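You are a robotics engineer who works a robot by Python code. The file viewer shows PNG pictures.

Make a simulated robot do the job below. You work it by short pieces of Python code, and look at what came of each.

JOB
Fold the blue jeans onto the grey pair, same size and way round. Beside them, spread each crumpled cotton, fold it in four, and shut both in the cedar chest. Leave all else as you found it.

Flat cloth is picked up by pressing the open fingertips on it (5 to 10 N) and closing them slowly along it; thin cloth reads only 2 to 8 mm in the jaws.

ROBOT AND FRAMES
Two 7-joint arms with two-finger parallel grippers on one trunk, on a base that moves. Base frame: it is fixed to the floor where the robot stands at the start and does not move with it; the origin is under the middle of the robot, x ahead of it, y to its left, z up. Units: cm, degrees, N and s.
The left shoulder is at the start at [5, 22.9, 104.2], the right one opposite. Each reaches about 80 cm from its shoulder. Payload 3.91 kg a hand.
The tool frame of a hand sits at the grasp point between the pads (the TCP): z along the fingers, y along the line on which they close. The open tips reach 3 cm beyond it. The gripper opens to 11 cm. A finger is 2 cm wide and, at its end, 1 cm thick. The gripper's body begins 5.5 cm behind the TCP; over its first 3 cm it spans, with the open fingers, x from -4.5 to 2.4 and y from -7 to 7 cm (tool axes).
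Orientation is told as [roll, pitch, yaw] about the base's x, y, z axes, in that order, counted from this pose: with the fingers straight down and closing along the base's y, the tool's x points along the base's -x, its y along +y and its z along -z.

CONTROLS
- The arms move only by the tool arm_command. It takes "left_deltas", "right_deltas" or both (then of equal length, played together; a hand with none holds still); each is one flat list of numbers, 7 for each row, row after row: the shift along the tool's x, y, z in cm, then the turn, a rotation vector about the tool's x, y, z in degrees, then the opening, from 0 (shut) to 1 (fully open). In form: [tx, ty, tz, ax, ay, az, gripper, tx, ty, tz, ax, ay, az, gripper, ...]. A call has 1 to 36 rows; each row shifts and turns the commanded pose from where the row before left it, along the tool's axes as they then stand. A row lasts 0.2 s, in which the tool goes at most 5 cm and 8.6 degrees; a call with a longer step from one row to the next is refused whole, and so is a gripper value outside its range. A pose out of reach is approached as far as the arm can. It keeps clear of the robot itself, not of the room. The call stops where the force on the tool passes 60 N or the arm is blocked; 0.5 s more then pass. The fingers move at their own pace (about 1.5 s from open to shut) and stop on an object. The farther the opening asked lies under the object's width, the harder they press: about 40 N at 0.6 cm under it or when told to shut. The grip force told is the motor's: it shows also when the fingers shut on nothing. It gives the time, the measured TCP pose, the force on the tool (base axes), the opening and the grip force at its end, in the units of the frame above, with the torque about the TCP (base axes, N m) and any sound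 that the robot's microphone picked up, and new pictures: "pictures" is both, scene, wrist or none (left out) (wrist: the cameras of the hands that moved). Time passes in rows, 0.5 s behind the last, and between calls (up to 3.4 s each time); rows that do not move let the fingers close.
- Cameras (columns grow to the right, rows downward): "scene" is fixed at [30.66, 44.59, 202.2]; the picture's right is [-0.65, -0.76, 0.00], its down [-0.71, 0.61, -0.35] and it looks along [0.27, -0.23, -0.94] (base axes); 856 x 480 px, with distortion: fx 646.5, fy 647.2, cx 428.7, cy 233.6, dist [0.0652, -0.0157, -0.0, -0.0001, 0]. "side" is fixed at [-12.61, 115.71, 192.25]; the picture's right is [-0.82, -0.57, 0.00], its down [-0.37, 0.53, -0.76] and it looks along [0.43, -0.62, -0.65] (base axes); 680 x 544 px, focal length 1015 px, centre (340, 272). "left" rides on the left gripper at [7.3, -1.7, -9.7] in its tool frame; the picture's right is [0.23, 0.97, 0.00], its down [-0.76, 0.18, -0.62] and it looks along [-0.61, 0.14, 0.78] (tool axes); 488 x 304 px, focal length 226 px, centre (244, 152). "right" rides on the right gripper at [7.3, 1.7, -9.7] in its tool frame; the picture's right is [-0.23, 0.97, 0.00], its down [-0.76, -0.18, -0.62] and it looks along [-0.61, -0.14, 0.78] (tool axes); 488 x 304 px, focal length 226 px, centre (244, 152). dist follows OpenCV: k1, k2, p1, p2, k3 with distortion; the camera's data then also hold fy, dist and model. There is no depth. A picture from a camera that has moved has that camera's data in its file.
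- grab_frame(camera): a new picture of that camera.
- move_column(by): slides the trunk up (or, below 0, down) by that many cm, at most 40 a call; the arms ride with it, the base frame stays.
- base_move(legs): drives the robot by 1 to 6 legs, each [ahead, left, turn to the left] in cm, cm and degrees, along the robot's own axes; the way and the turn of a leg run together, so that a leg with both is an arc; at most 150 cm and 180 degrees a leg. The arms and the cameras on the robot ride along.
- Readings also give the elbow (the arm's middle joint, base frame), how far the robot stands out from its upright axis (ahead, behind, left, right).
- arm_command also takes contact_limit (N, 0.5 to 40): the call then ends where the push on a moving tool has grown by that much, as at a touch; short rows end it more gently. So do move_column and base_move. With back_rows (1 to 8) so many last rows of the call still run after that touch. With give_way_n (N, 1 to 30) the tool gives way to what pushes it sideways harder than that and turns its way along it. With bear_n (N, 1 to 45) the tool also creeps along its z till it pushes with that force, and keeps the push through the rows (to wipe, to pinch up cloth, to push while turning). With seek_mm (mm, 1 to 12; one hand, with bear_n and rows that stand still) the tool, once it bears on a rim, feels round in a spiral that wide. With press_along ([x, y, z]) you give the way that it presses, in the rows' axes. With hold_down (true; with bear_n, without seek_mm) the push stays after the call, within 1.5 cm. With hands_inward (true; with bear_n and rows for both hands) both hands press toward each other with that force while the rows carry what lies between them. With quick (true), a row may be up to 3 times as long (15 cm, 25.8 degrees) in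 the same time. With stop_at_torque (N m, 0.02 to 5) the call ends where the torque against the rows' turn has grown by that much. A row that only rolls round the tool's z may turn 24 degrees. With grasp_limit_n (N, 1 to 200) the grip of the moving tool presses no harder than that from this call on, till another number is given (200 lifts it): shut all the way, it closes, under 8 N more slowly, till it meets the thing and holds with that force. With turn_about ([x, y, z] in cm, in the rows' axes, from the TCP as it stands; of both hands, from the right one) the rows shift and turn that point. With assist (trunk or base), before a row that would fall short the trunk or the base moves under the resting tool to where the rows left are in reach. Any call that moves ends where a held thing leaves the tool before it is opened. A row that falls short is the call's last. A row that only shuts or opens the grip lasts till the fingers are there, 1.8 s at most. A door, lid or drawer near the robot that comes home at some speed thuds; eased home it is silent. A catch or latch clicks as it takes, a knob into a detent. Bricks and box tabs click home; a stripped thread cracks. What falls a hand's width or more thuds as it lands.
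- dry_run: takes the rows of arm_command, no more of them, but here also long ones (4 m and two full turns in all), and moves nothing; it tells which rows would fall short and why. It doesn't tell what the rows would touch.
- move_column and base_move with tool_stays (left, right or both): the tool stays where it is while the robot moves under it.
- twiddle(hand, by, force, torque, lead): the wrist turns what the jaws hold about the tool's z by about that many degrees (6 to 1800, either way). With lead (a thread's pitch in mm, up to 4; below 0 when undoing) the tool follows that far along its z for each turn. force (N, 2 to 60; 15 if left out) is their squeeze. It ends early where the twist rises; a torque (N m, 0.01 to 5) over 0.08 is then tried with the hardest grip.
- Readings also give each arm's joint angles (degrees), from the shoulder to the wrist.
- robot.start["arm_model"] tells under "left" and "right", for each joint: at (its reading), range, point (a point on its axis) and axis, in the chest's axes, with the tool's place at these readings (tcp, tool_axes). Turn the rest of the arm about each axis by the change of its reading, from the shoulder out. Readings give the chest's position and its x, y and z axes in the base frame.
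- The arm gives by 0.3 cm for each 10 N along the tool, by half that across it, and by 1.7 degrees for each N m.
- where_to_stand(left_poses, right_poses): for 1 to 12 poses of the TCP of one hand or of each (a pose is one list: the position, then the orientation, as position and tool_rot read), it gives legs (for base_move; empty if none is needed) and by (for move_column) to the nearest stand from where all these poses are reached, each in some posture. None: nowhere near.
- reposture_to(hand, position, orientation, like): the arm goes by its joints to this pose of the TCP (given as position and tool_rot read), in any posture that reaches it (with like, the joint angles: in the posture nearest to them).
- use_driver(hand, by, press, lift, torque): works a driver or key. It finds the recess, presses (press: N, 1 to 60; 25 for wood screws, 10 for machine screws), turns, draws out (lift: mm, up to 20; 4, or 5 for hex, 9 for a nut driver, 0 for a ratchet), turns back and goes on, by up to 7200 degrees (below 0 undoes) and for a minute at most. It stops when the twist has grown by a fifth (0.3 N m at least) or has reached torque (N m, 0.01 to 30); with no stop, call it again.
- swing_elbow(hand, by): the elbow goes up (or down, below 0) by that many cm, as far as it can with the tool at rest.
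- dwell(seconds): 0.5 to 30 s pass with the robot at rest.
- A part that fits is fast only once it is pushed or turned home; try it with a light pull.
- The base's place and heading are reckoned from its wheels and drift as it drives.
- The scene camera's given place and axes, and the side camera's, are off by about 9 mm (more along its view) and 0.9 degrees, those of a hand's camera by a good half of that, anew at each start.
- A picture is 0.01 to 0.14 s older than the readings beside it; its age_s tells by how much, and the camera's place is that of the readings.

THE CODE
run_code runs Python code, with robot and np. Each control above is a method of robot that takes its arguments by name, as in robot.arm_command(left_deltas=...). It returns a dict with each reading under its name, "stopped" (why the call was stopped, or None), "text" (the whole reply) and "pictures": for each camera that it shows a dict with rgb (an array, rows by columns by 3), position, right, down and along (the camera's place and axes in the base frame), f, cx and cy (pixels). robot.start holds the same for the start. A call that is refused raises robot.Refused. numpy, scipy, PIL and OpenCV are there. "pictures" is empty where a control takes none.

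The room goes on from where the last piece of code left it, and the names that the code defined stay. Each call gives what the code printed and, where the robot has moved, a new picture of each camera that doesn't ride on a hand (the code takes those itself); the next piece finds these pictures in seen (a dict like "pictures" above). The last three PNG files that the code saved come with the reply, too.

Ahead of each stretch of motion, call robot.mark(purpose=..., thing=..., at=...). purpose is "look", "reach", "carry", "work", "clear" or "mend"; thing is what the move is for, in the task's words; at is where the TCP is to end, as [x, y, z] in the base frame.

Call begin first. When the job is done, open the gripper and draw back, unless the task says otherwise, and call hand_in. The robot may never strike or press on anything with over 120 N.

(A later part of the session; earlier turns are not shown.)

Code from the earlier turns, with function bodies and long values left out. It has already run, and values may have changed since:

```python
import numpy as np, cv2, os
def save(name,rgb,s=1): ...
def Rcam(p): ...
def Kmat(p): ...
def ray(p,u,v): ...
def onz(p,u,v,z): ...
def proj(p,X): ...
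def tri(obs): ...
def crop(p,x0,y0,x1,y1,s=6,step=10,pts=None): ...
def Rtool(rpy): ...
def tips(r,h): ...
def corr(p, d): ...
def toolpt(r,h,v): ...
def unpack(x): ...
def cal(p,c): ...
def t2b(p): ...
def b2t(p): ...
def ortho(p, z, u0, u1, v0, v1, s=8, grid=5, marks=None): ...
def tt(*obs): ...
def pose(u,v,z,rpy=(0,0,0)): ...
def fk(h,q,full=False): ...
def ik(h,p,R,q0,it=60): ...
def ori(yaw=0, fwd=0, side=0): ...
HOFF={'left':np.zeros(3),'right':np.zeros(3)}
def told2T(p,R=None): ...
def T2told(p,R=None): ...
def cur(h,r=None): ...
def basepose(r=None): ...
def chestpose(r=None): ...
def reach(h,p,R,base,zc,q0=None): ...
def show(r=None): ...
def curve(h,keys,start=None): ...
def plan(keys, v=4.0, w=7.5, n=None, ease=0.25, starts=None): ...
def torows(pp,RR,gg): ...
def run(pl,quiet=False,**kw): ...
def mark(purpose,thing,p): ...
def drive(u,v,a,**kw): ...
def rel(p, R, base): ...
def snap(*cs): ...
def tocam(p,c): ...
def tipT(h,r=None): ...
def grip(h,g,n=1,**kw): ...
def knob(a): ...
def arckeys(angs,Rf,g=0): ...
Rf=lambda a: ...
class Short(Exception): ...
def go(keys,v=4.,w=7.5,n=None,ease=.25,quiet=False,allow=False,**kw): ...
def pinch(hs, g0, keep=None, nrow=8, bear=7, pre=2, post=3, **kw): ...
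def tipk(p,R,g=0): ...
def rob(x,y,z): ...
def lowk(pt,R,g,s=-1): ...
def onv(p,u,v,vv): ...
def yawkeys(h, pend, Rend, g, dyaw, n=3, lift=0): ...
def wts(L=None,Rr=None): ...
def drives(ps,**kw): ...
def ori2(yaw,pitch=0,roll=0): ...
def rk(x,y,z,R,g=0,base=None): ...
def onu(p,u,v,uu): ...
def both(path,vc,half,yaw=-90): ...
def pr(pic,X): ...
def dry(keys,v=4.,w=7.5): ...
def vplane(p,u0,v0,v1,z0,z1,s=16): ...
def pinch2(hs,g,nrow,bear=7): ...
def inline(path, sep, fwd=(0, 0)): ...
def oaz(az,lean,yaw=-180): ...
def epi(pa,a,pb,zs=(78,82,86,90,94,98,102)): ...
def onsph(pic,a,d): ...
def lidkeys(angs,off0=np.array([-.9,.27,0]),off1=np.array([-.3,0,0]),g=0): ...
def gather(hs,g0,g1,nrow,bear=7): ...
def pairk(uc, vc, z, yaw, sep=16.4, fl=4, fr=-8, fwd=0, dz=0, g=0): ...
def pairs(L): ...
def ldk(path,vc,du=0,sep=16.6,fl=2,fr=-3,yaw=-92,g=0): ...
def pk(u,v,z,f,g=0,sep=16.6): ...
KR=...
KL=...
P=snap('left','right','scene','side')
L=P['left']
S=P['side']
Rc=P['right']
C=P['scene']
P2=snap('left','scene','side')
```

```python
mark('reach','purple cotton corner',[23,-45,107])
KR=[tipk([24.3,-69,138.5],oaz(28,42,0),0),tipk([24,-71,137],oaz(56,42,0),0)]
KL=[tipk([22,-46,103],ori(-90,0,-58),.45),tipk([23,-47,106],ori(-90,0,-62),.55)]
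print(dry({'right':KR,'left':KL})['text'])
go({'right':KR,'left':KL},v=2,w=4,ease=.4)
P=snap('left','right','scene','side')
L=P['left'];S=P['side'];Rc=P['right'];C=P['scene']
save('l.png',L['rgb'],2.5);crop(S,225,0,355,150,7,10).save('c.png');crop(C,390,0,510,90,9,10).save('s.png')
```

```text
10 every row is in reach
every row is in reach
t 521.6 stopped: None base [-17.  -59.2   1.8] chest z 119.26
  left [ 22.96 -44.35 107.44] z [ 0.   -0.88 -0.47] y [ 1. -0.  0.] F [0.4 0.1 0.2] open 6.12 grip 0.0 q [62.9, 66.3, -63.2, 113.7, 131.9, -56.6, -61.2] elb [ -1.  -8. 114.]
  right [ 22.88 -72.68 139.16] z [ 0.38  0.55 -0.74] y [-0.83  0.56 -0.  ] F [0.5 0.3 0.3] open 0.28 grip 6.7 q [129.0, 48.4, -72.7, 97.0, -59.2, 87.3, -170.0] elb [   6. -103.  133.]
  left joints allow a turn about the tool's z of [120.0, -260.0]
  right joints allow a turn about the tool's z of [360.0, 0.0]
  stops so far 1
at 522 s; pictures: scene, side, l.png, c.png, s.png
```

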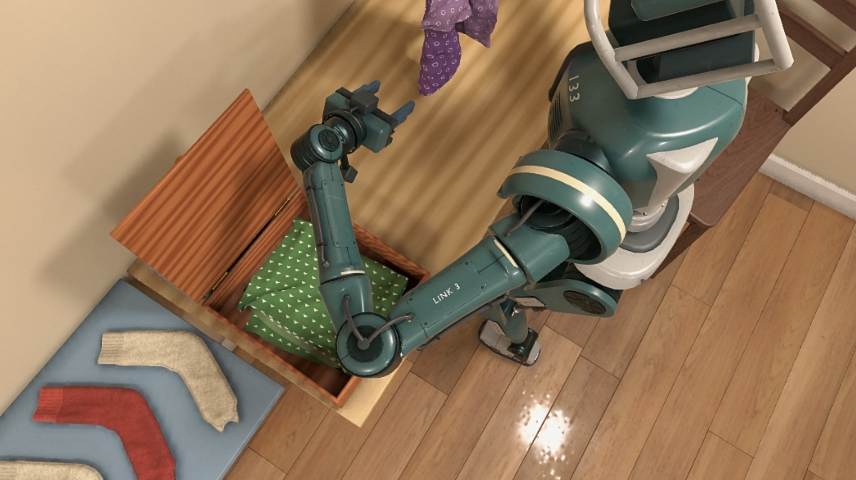

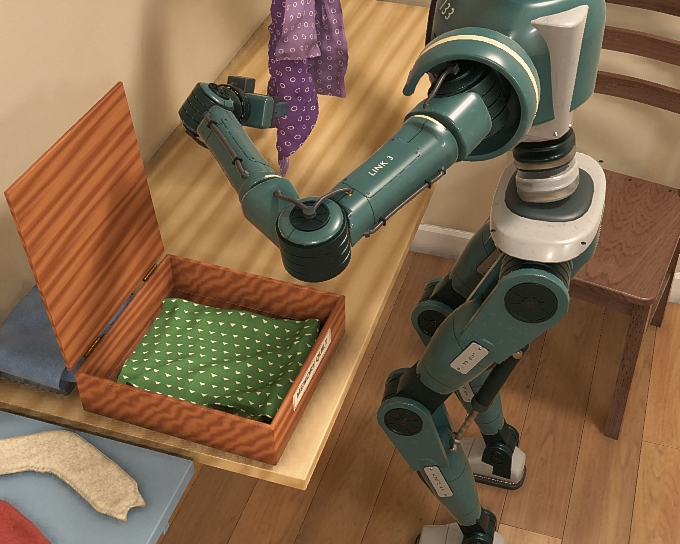

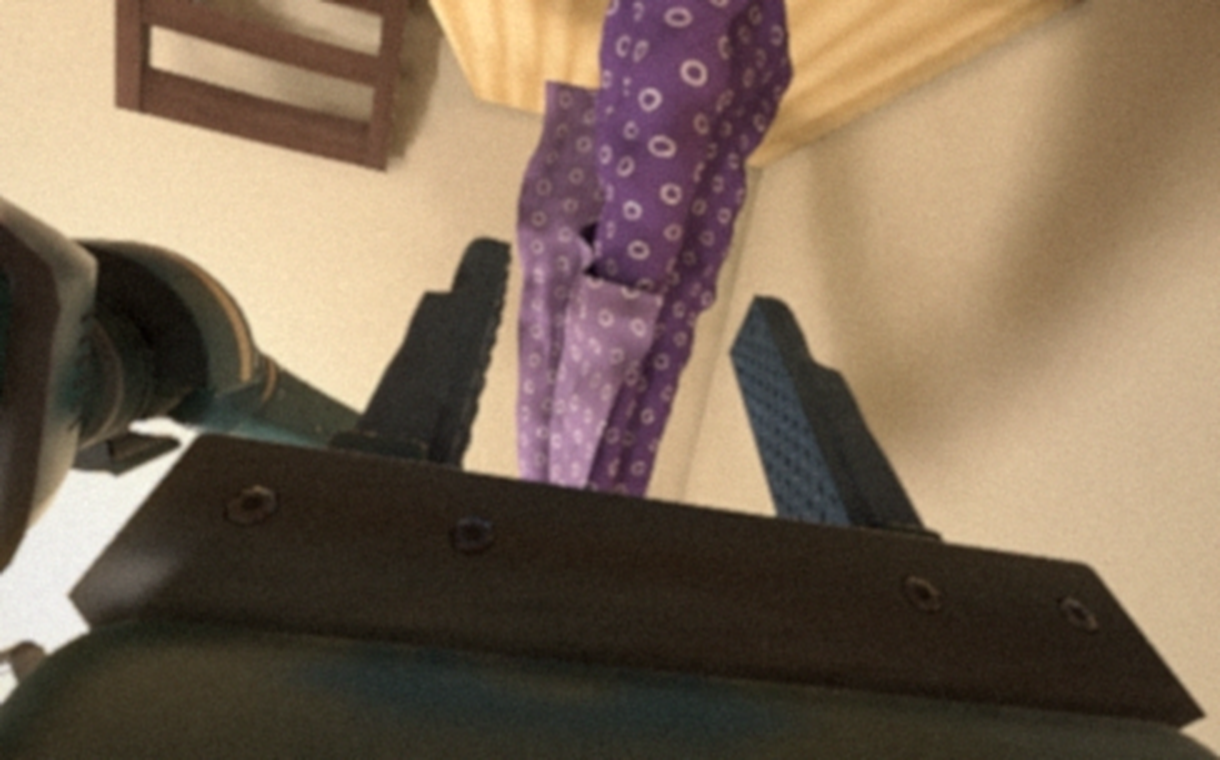

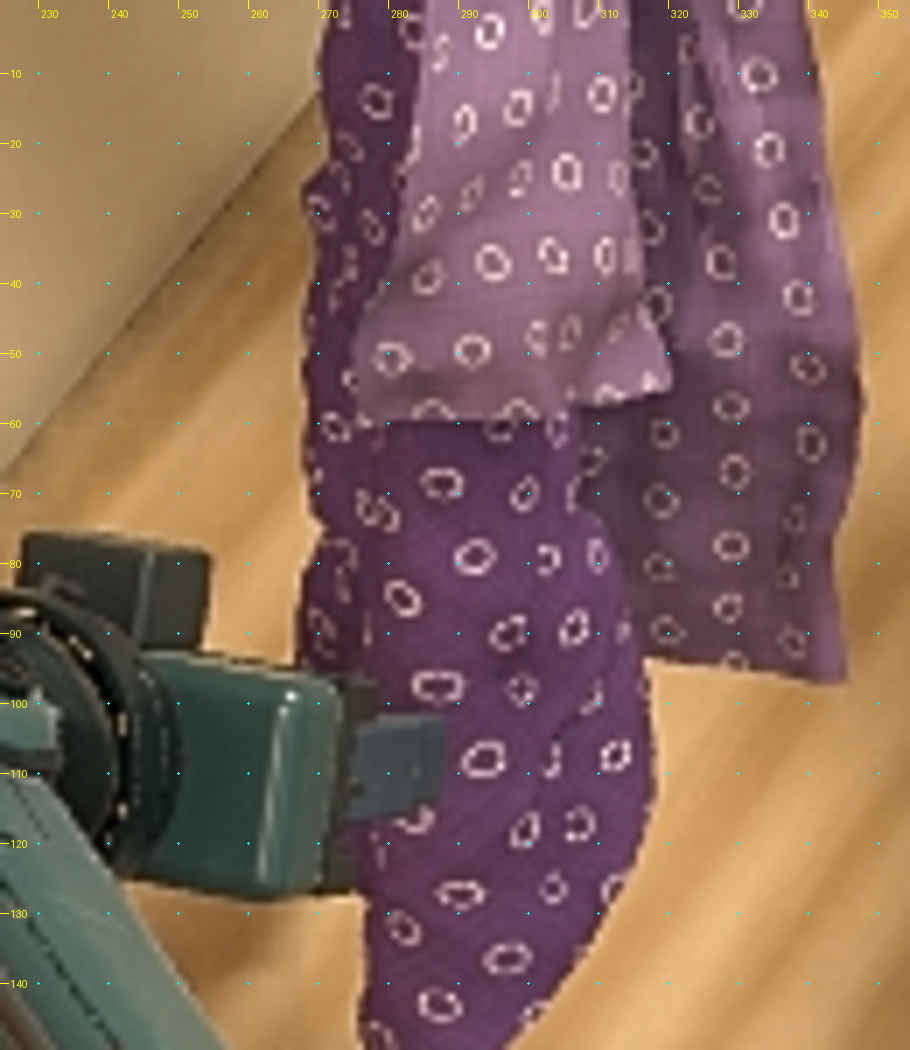

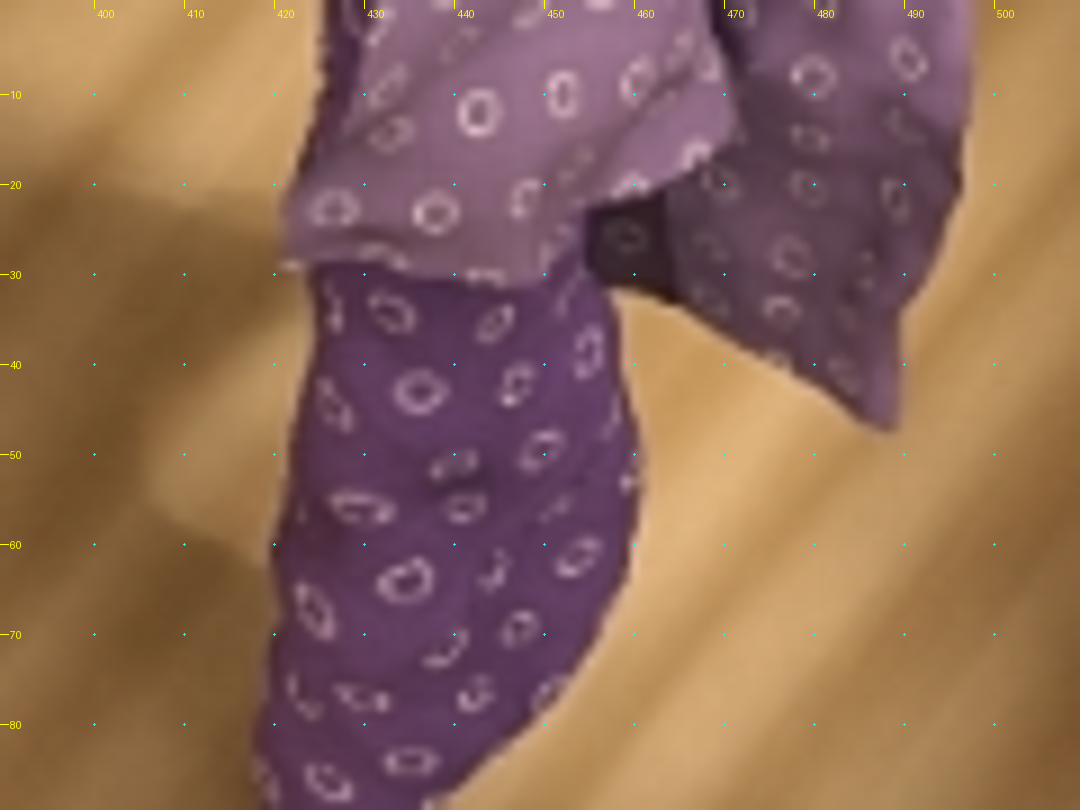

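```python
print('B',tt((S,275.5,59),(C,420.5,29),(L,265,118)),'hem1',tt((S,286.5,58.5),(C,432,28.5)),'hem2',tt((S,298.5,58.5),(C,443.5,30)),'hem3',tt((S,311,56),(C,460,20.5)))
print('D',tt((S,345,97),(C,489,47.5),(L,219,33)))
print(tipT('right').mean(0))
P=snap('left','right','scene','side')
L=P['left'];S=P['side'];Rc=P['right'];C=P['scene']
crop(L,195,20,325,200,5,10).save('l.png');crop(S,255,0,355,110,8,10).save('c.png');crop(C,400,0,510,60,10,10).save('s.png')
```

```text
B (array([ 26.6, -62. , 105.7]), [0.28, 0.23, 0.37]) hem1 (array([ 24.7, -63.1, 105.8]), [0.02, 0.02]) hem2 (array([ 22.9, -64.1, 105.5]), [0.02, 0.02]) hem3 (array([ 22.2, -68.8, 103.6]), [0.09, 0.09])
D (array([ 18.1, -74.4,  92.9]), [0.24, 0.42, 0.62])
[ 24.00729687 -71.01529084 136.93407587]
at 522 s; pictures: l.png, c.png, s.png
```

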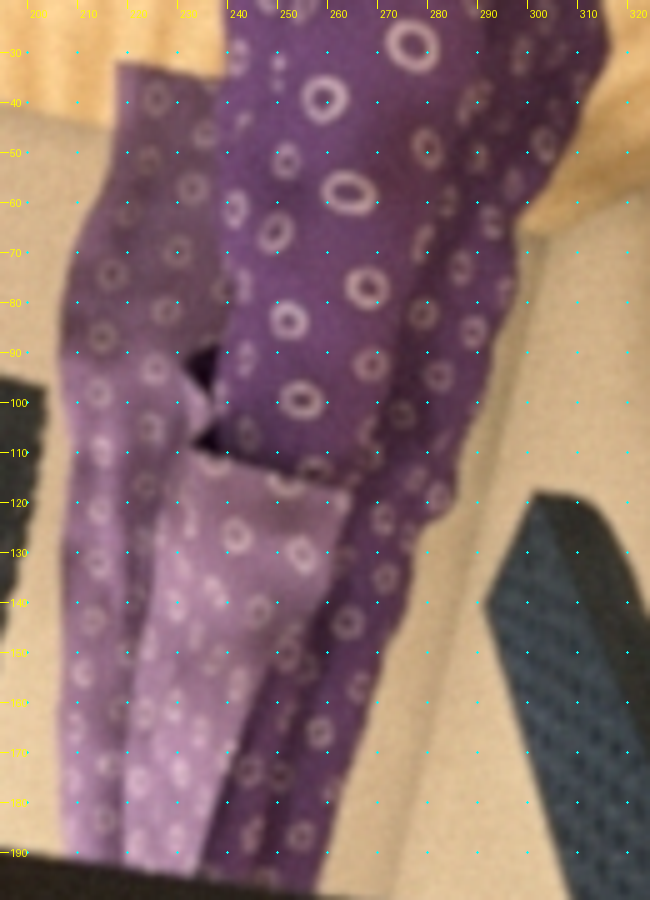

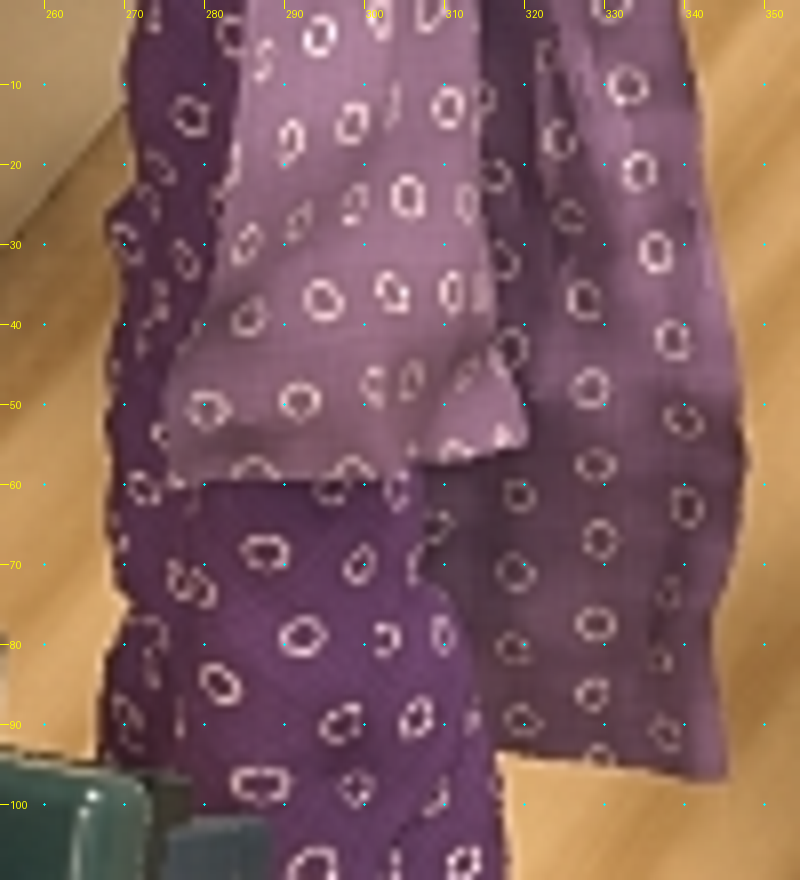

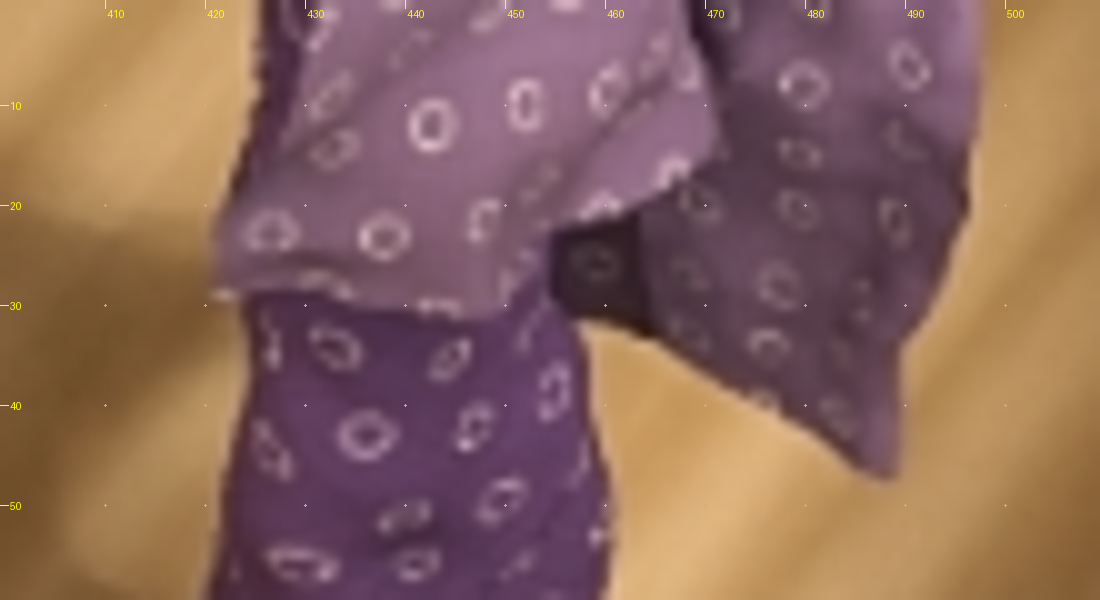

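```python
print('p1',tt((S,287.5,68.5),(C,433,34.3),(L,255,99.5)))
print('p2',tt((S,292,79),(C,436.5,43),(L,252,83.5)))
for a in ((264,144),(259,166),(255,186),(271,123),(272,135),(274,103),(268,93)):
    print(a,epi(L,a,S,zs=(102,104,106,108,110,112,114)) if 0 else [(X.round(1).tolist(),pr(S,X).round().tolist()) for X in [b2t(L['position']+(onz(L,*a,a[1]>103 and 200 or 0)-L['position'])/np.linalg.norm(onz(L,*a,a[1]>103 and 200 or 0)-L['position'])*d) for d in ()]])
def ray(p,x,y):
    d=p['along']+p['right']*(x-p['cx'])/p['f']+p['down']*(y-p['cy'])/p['f'];return d/np.linalg.norm(d)
for a in ((264,144),(259,166),(255,186),(271,123),(274,103)):
    print(a,[(X.round(1).tolist(),pr(S,X).round().tolist()) for X in [b2t(L['position']+ray(L,*a)*d) for d in (32,34,36,38,40)]])
print('B',tt((S,275.5,59.5),(C,420.5,29),(L,264.5,118)),'c1',tt((S,280.5,50.5),(C,426.5,22.7),(L,255,130)),'c2',tt((S,292,49.5),(C,438,23),(L,242,127)),'c3',tt((S,285.5,39),(L,246,142)))
for az in (-120,-135,-150):
    for du in (0,-5):
        R=oaz(az,65,0);print(az,du,reach('left',tipk([25+du,-63,106.8],R)[0],R,basepose(),119.2))
```

```text
p1 (array([ 25. , -63.7, 103.4]), [0.15, 0.25, 0.39])
p2 (array([ 24.3, -63.8, 101.5]), [0.1, 0.27, 0.35])
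(264, 144) []
(259, 166) []
(255, 186) []
(271, 123) []
(272, 135) []
(274, 103) []
(268, 93) []
(264, 144) [([27.9, -63.2, 109.3], [269.0, 37.0]), ([28.3, -65.2, 109.5], [270.0, 30.0]), ([28.8, -67.1, 109.7], [272.0, 24.0]), ([29.2, -69.0, 109.9], [273.0, 17.0]), ([29.7, -71.0, 110.2], [275.0, 11.0])]
(259, 166) [([27.7, -62.8, 112.4], [268.0, 22.0]), ([28.2, -64.7, 112.8], [269.0, 14.0]), ([28.6, -66.6, 113.2], [271.0, 6.0]), ([29.0, -68.5, 113.7], [272.0, -1.0]), ([29.5, -70.4, 114.1], [273.0, -8.0])]
(255, 186) [([27.6, -62.1, 115.2], [266.0, 8.0]), ([28.0, -63.9, 115.8], [267.0, -0.0]), ([28.5, -65.8, 116.3], [269.0, -9.0]), ([28.9, -67.6, 116.9], [270.0, -17.0]), ([29.3, -69.5, 117.5], [271.0, -25.0])]
(271, 123) [([28.2, -63.3, 106.2], [268.0, 52.0]), ([28.7, -65.3, 106.3], [269.0, 47.0]), ([29.2, -67.2, 106.3], [271.0, 41.0]), ([29.7, -69.2, 106.3], [272.0, 35.0]), ([30.1, -71.1, 106.3], [274.0, 30.0])]
(274, 103) [([28.0, -63.3, 103.5], [270.0, 67.0]), ([28.5, -65.3, 103.3], [271.0, 62.0]), ([29.0, -67.2, 103.2], [273.0, 57.0]), ([29.4, -69.1, 103.1], [274.0, 52.0]), ([29.9, -71.1, 102.9], [276.0, 47.0])]
Traceback (most recent call last):
  File "code178", line 9, in <module>
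    print('B',tt((S,275.5,59.5),(C,420.5,29),(L,264.5,118)),'c1',tt((S,280.5,50.5),(C,426.5,22.7),(L,255,130)),'c2',tt((S,292,49.5),(C,438,23),(L,242,127)),'c3',tt((S,285.5,39),(L,246,142)))
              ~~^^^^^^^^^^^^^^^^^^^^^^^^^^^^^^^^^^^^^^^^^^^
  File "code8", line 3, in tt
    X,e=tri(obs); return b2t(X).round(1),e
        ~~~^^^^^
  File "code2", line 26, in tri
    o,d=ray(p,u,v);M=np.eye(3)-np.outer(d,d);A+=M;b+=M@o;rs.append((o,M))
    ^^^
ValueError: too many values to unpack (expected 2)
at 522 s; pictures: none, as the robot has not moved
```

```python
import linecache
src=''.join(linecache.getlines('code2'))
i=src.find('def ray')
exec(src[i:src.find('def onz')])
print('B',tt((S,275.5,59.5),(C,420.5,29),(L,264.5,118)),'c1',tt((S,280.5,50.5),(C,426.5,22.7),(L,255,130)),'c2',tt((S,292,49.5),(C,438,23),(L,242,127)),'c3',tt((S,285.5,39),(L,246,142)))
print('q',tt((S,272,61),(L,274,103)),tt((S,277.5,31.5),(L,264,144)),tt((S,278,14),(L,259,166)),tt((S,274,53.5),(L,268,107)),tt((S,295.5,60.5),(L,244,107)))
for az in (-120,-135,-150):
    for du in (0,-5):
        R=oaz(az,65,0);print(az,du,reach('left',tipk([25+du,-63,106.8],R)[0],R,basepose(),119.2))
```

```text
B (array([ 26.6, -62. , 105.7]), [0.23, 0.19, 0.33]) c1 (array([ 25.7, -62.5, 107.5]), [0.17, 0.2, 0.36]) c2 (array([ 24. , -63.6, 107.4]), [0.17, 0.23, 0.39]) c3 (array([ 25.1, -63.3, 109.4]), [0.24, 0.24])
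q (array([ 28.6, -65.7, 103.3]), [0.04, 0.04]) (array([ 27.8, -65.5, 109.4]), [0.63, 0.63]) (array([ 27.5, -65.3, 112.8]), [0.74, 0.74]) (array([ 28.3, -66.9, 104.1]), [0.23, 0.23]) (array([ 24. , -64.9, 104.7]), [0.26, 0.26])
-120 0 (array([ 72.,  24., -68.,  82., 132., -77., -71.]), 0.0, array([ 15., -24., 111.]))
-120 -5 (array([ 70.,  30., -69.,  96., 131., -70., -65.]), 0.01, array([ 13., -21., 110.]))
-135 0 (array([ 75.,  15., -69.,  65., 135., -94., -82.]), 0.0, array([ 17., -29., 112.]))
-135 -5 (array([ 72.,  21., -69.,  82., 135., -86., -76.]), 0.01, array([ 15., -26., 111.]))
-150 0 (array([  79.,    3.,  -71.,   47.,  135., -111.,  -94.]), 0.02, array([ 18., -36., 114.]))
-150 -5 (array([  75.,   11.,  -71.,   68.,  137., -102.,  -86.]), 0.0, array([ 17., -31., 112.]))
at 522 s; pictures: none, as the robot has not moved
```

```python
Rb=oaz(-135,73,0);tb=np.array([24.36,-63.1,106.7])
mark('reach','purple cotton corner',tb-3*Rb[:,2])
go({'left':[tipk([27,-52,107.5],oaz(-115,68,0),.4),tipk(tb-6*Rb[:,2],Rb,.3)]},v=2.5,w=5)
P=snap('left','right','scene','side')
L=P['left'];S=P['side'];Rc=P['right'];C=P['scene']
fut=tipT('left')+6*Rb[:,2]
crop(L,180,60,330,200,7,10,pts=pr(L,np.vstack([fut,[[26.6,-62,105.7]]]))).save('l.png')
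crop(S,235,0,345,110,8,10,pts=pr(S,tipT('left'))).save('c.png');crop(C,370,0,490,80,9,10,pts=pr(C,tipT('left'))).save('s.png')
```

```text
t 524.5 stopped: None base [-17.  -59.2   1.8] chest z 119.21
  left [ 30.5  -57.03 109.31] z [-0.68 -0.67 -0.29] y [ 0.7  -0.71 -0.  ] F [ 0.3 -0.1  0.5] open 3.32 grip 0.1 q [75.2, 14.3, -65.9, 52.2, 140.3, -104.7, -87.4] elb [ 17. -29. 112.]
  right [ 22.89 -72.68 139.14] z [ 0.38  0.55 -0.74] y [-0.83  0.56 -0.  ] F [ 0.6  0.5 -0.2] open 0.28 grip 7.3 q [129.0, 48.4, -72.7, 96.9, -59.2, 87.4, -170.0] elb [   6. -103.  133.]
  left joints allow a turn about the tool's z of [90.0, -270.0]
  stops so far 1
at 525 s; pictures: scene, side, l.png, c.png, s.png
```

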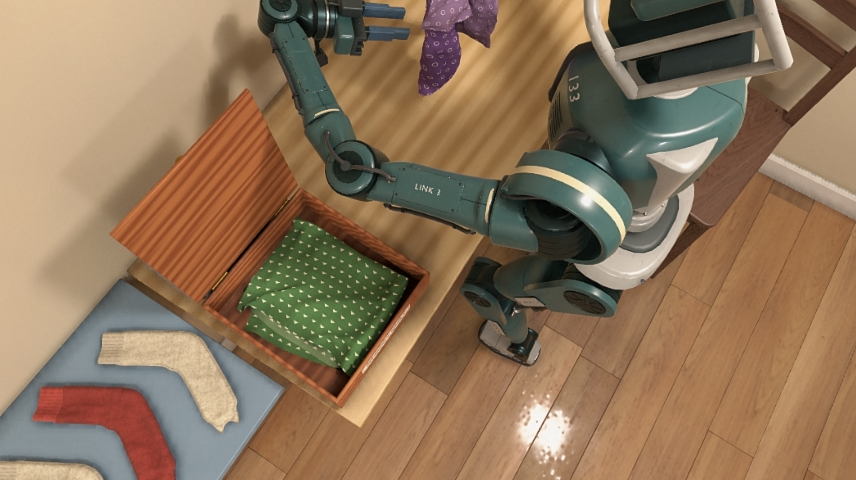

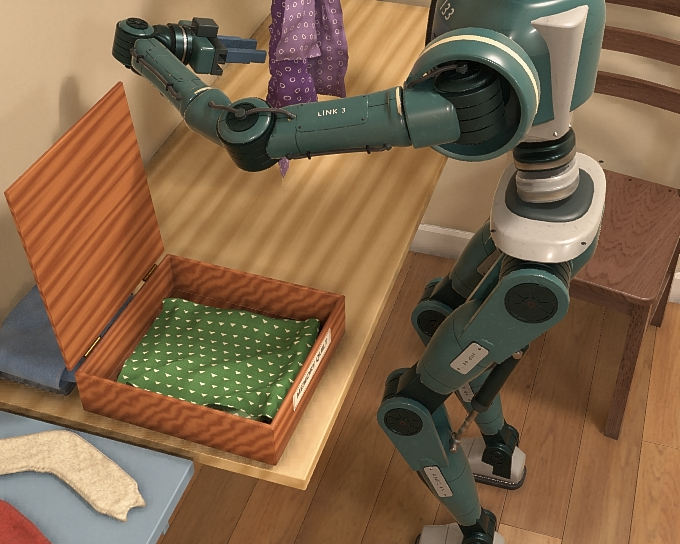

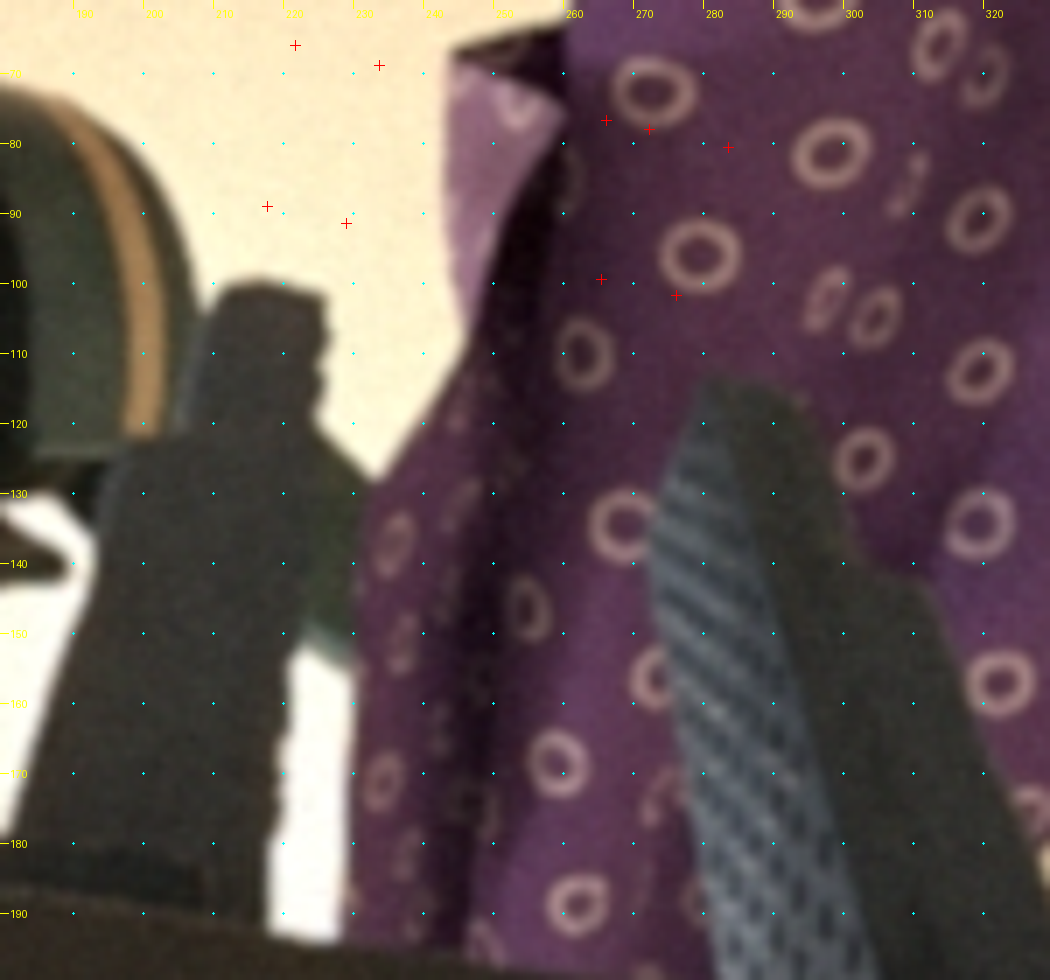

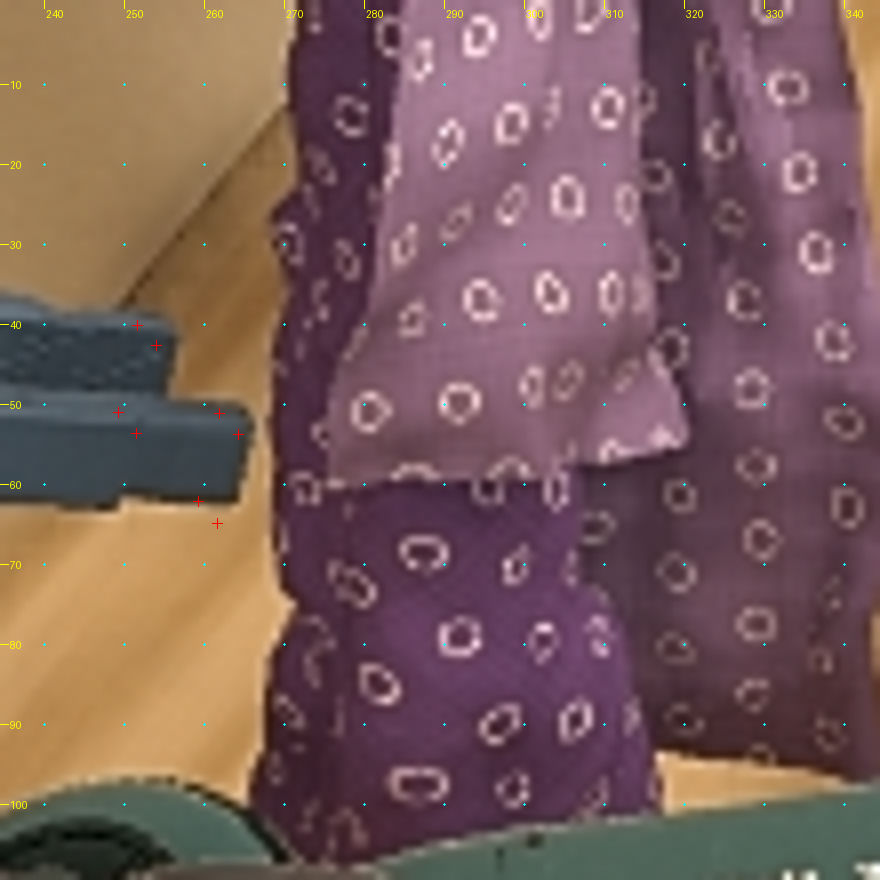

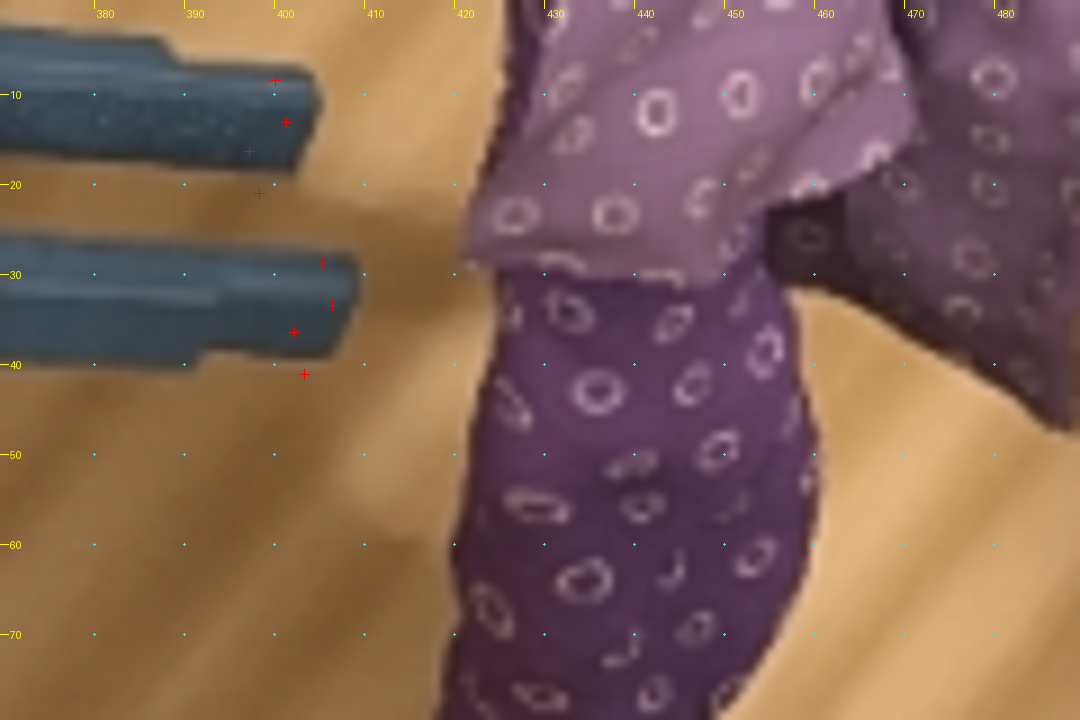

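```python
HOFF['left']=HOFF['left']+np.array([-.1,-.55,0])
go({'left':[tipk(tb+[.05,-.1,0],Rb,.3)]},v=1.5,quiet=True)
L=snap('left')['left'];save('s.png',L['rgb'],2)
grip('left',0,n=1)
P=snap('left','right','scene','side')
L=P['left'];S=P['side'];Rc=P['right'];C=P['scene']
save('l.png',L['rgb'],2);crop(C,370,0,490,80,9,10,pts=pr(C,tipT('left'))).save('c.png')
```

```text
t 527.3 stopped: None base [-17.  -59.2   1.8] chest z 119.19
  left [ 26.4  -61.17 107.58] z [-0.68 -0.67 -0.29] y [ 0.71 -0.71 -0.  ] F [0.3 0.3 0.5] open 0.18 grip 40.0 q [71.1, 16.5, -67.4, 65.9, 139.8, -94.5, -83.7] elb [ 16. -28. 110.]
  right [ 22.9  -72.68 139.14] z [ 0.38  0.55 -0.74] y [-0.83  0.56 -0.  ] F [ 0.6  0.6 -0.1] open 0.28 grip 6.6 q [129.0, 48.4, -72.7, 96.9, -59.2, 87.4, -170.0] elb [   6. -103.  133.]
  left_mean force [0.32, 0.28, 0.5]
  right_mean force [0.37, 0.53, -0.07]
  left joints allow a turn about the tool's z of [100.0, -270.0]
  stops so far 1
at 528 s; pictures: scene, side, s.png, l.png, c.png
```

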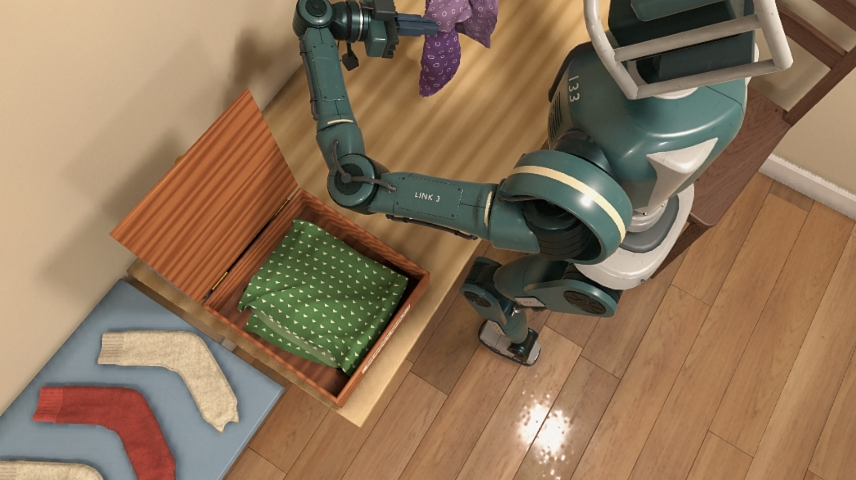

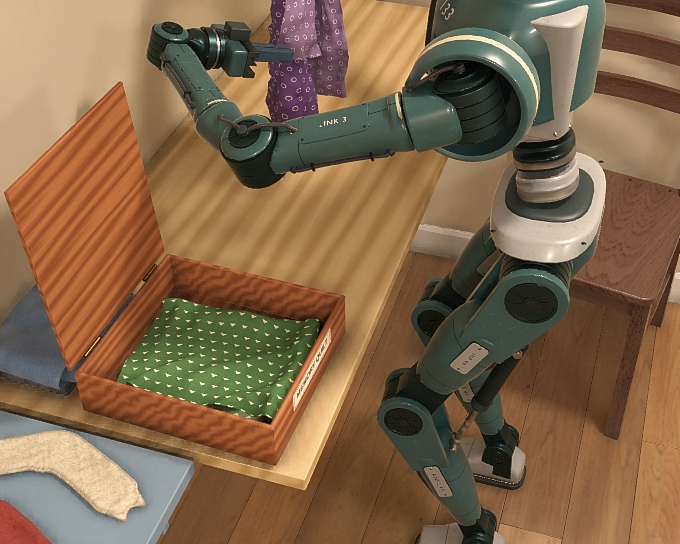

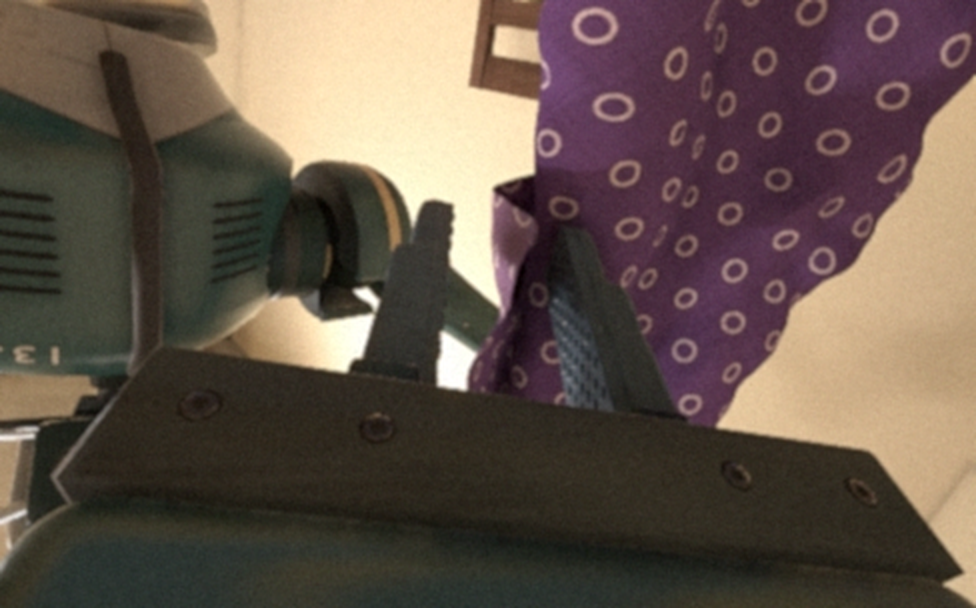

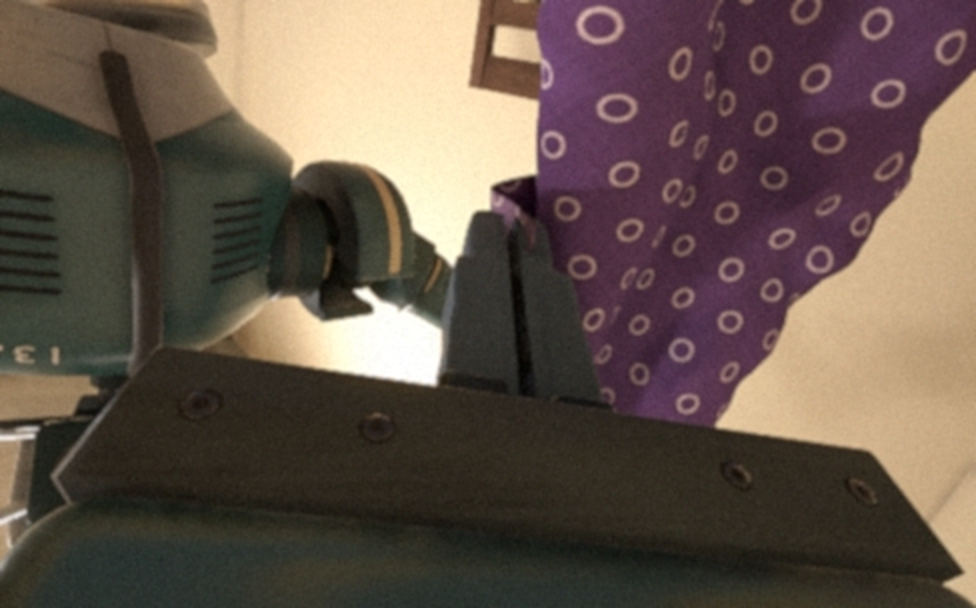

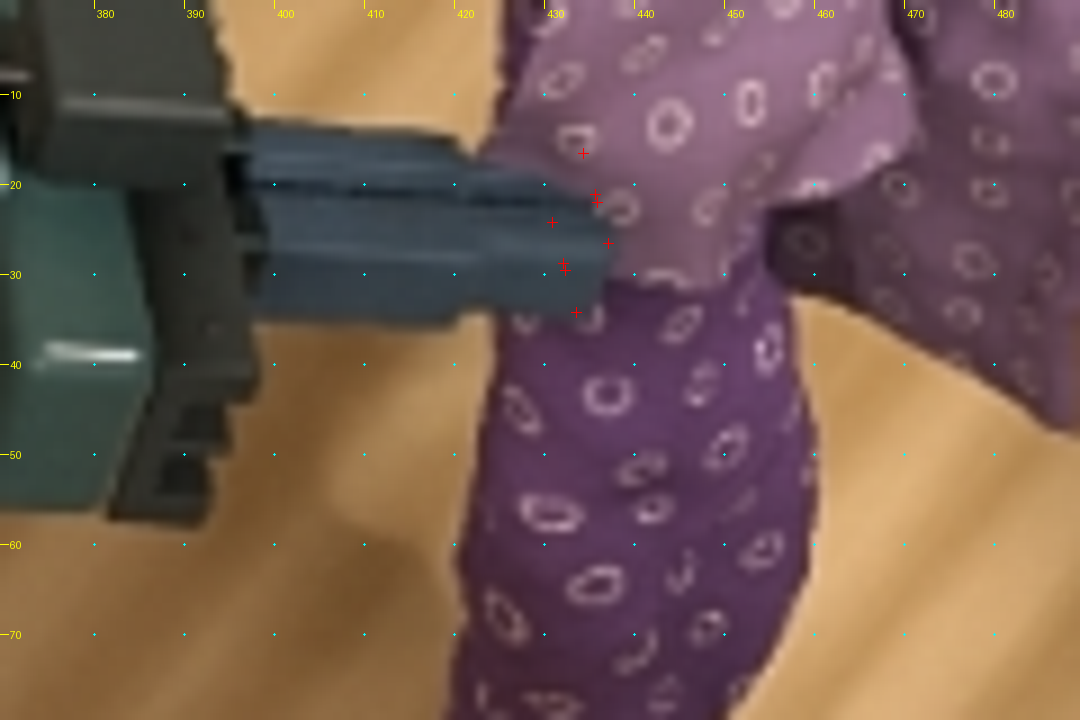

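```python
mark('work','purple cotton',[28,-47,134])
KL=[tipk([26,-57,111],oaz(-122,62,0),0),tipk([28,-51,119],ori(-97,14,-36),0),tipk([30,-47.7,127],ori(-92,26,-16),0),tipk([31,-47,132],ori(-90,32,-4),0)]
KR=[tipk([25.5,-73.5,135.5],oaz(48,41,0),0),tipk([27.5,-76,134],oaz(33,38,0),0),tipk([30,-77,132.6],ori(16,32,10),0),tipk([31,-77,132],ori(15,32,3),0)]
for a,b in zip(KL,KR): print(np.linalg.norm(a[0]+3*a[1][:,2]-b[0]-3*b[1][:,2]).round(1))
pl=plan({'left':KL,'right':KR},2.2,5,None,.3)
tl=pl['left'][0]+3*pl['left'][1][:,:,2];tr=pl['right'][0]+3*pl['right'][1][:,:,2]
print(np.linalg.norm(tl-tr,axis=1).round(1))
dry({'left':KL,'right':KR})
```

```text
29.5
29.2
29.8
30.0
[31.2 31.2 31.  30.8 30.5 30.2 30.  29.8 29.6 29.4 29.3 29.2 29.2 29.2
 29.2 29.2 29.2 29.2 29.2 29.4 29.6 29.8 29.8 29.8 29.9 29.9 29.9 30.
 30.  30. ]
18 every row is in reach
at 528 s; pictures: scene, side
```

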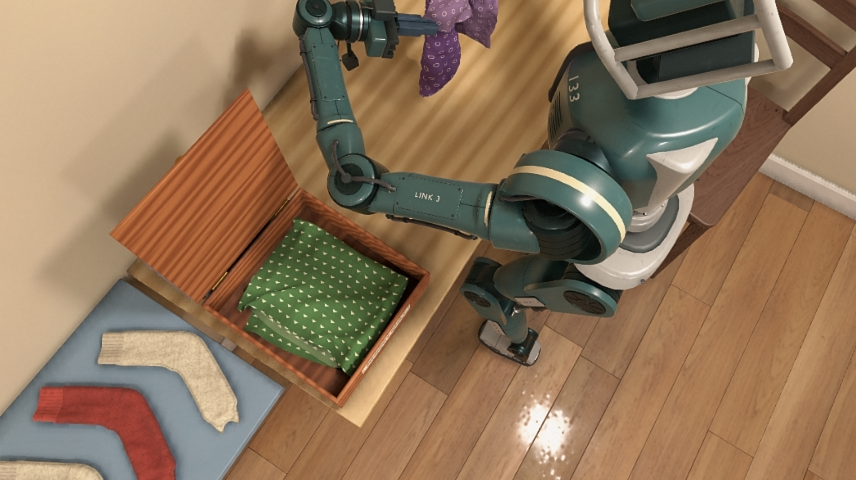

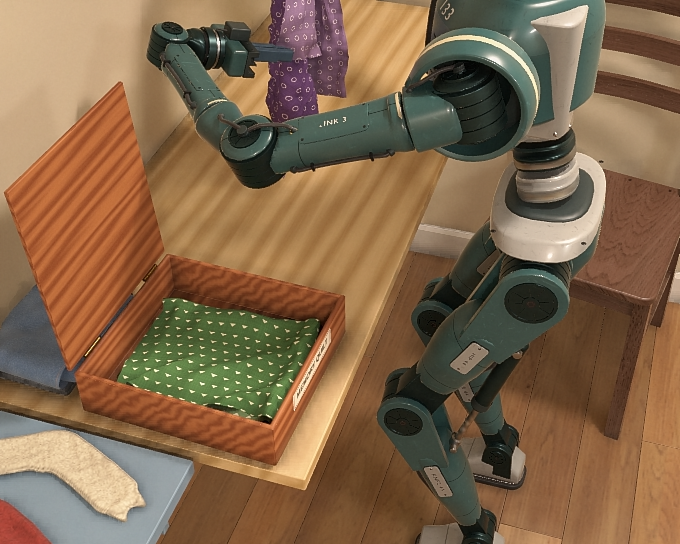

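```python
go({'left':KL,'right':KR},v=2.2,w=5,ease=.3)
P=snap('left','right','scene','side')
L=P['left'];S=P['side'];Rc=P['right'];C=P['scene']
save('l.png',L['rgb'],2);save('s.png',Rc['rgb'],2)
```

```text
t 533.6 stopped: None base [-17.  -59.2   1.8] chest z 119.22
  left [ 29.43 -46.74 134.46] z [ 0.53 -0.07 -0.85] y [ 0.85 -0.    0.53] F [0.  0.4 0.1] open 0.18 grip 40.3 q [123.8, 32.1, -74.9, 91.2, 94.8, -101.8, -31.2] elb [  9. -21. 135.]
  right [ 29.43 -77.2  134.63] z [ 0.53  0.06 -0.85] y [-0.25  0.96 -0.09] F [0.3 0.1 0. ] open 0.28 grip 6.9 q [133.3, 42.5, -86.7, 95.1, -79.0, 98.1, -139.8] elb [   7. -101.  136.]
  left joints allow a turn about the tool's z of [140.0, -200.0]
  right joints allow a turn about the tool's z of [320.0, -30.0]
  stops so far 1
at 535 s; pictures: scene, side, l.png, s.png
```

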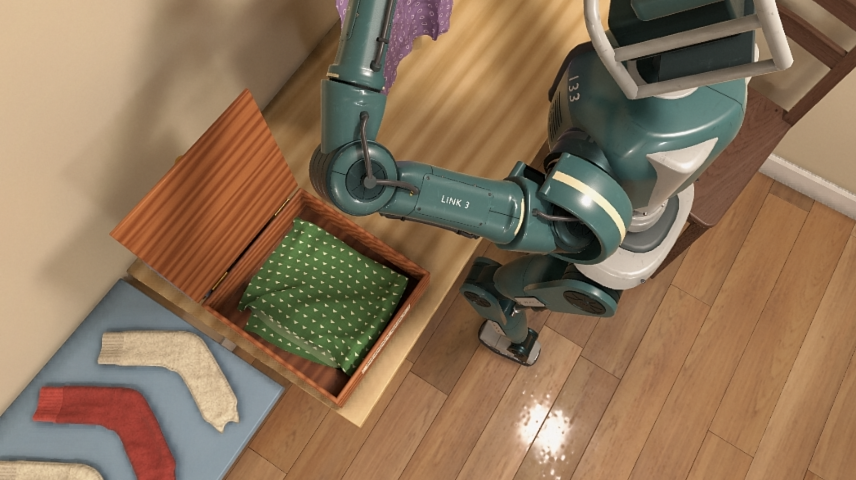

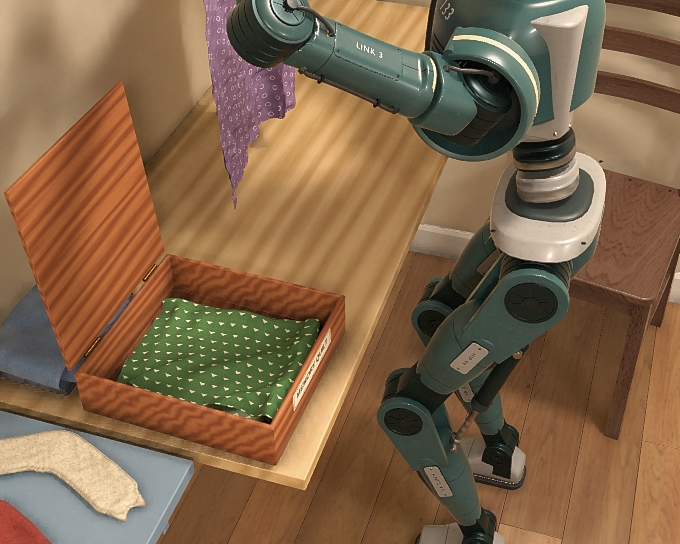

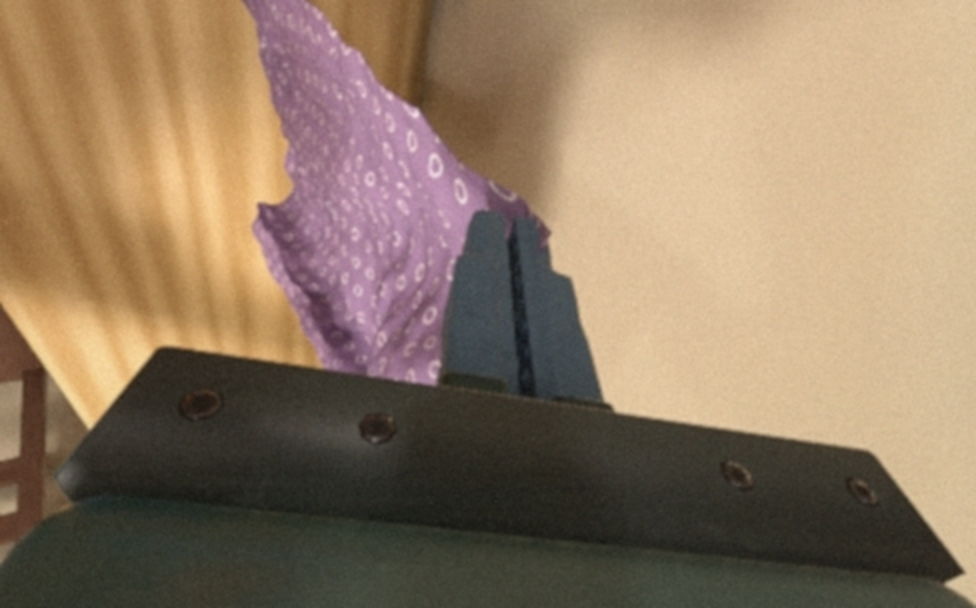

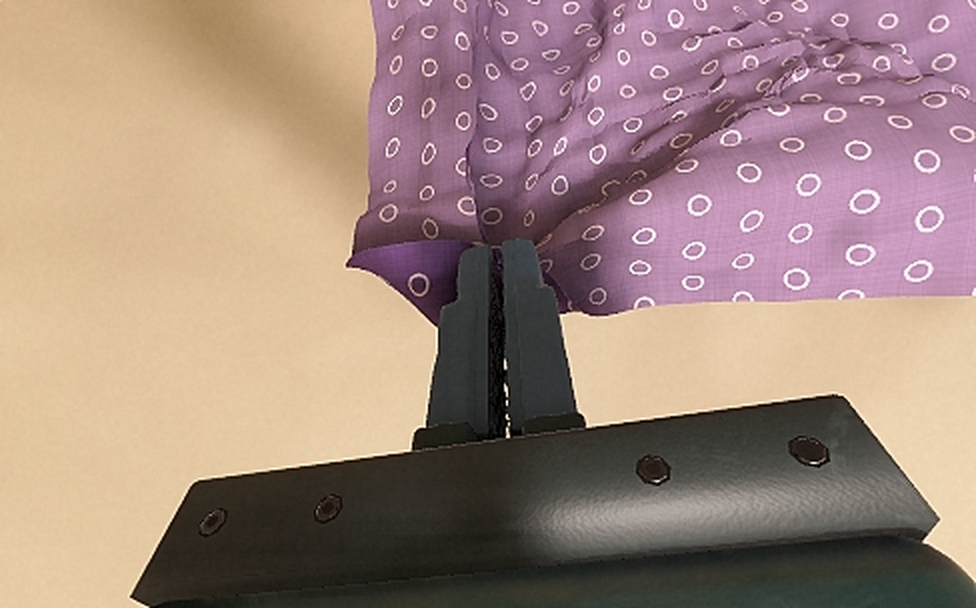

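```python
Rl=cur('left')[1];Rr=cur('right')[1];zl=cur('left')[0]+3*Rl[:,2];zr=cur('right')[0]+3*Rr[:,2]
go({'left':[tipk(zl+[0,1,0],Rl,0)],'right':[tipk(zr+[0,-3.5,0],Rr,0)]},v=.4,ease=0,contact_limit=1.2)
P=snap('left','right','scene','side')
L=P['left'];S=P['side'];Rc=P['right'];C=P['scene']
save('l.png',L['rgb'],2);save('s.png',Rc['rgb'],2);crop(S,190,0,320,220,5,10).save('c.png')
print(tipT('left').mean(0),tipT('right').mean(0))
```

```text
t 537.5 stopped: stopped in row 9 (right hand): the force on the tool changed by as much as was asked; the commanded pose now lies on the row's line, as far along as the tool got base [-17.  -59.2   1.8] chest z 119.23
  left [ 29.46 -46.02 134.45] z [ 0.53 -0.07 -0.85] y [ 0.85 -0.    0.53] F [ 0.1 -0.9  0. ] open 0.18 grip 40.0 q [123.6, 33.1, -74.6, 91.5, 94.8, -102.0, -32.0] elb [  9. -20. 135.]
  right [ 29.42 -79.94 134.51] z [ 0.53  0.06 -0.85] y [-0.25  0.96 -0.09] F [0.3 1.1 0.2] open 0.28 grip 7.0 q [134.0, 46.3, -87.7, 95.8, -79.1, 98.3, -142.9] elb [   6. -103.  135.]
  left joints allow a turn about the tool's z of [140.0, -200.0]
  right joints allow a turn about the tool's z of [320.0, -30.0]
  stops so far 1
  stopped in row 9 (right hand) the force on the tool changed by as much as was asked; the commanded pose now lies on the row's line, as far along as the tool got
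[ 31.04224434 -46.23969921 131.90783545] [ 31.00358123 -79.77851433 131.96976454]
at 538 s; pictures: scene, side, l.png, s.png, c.png
```

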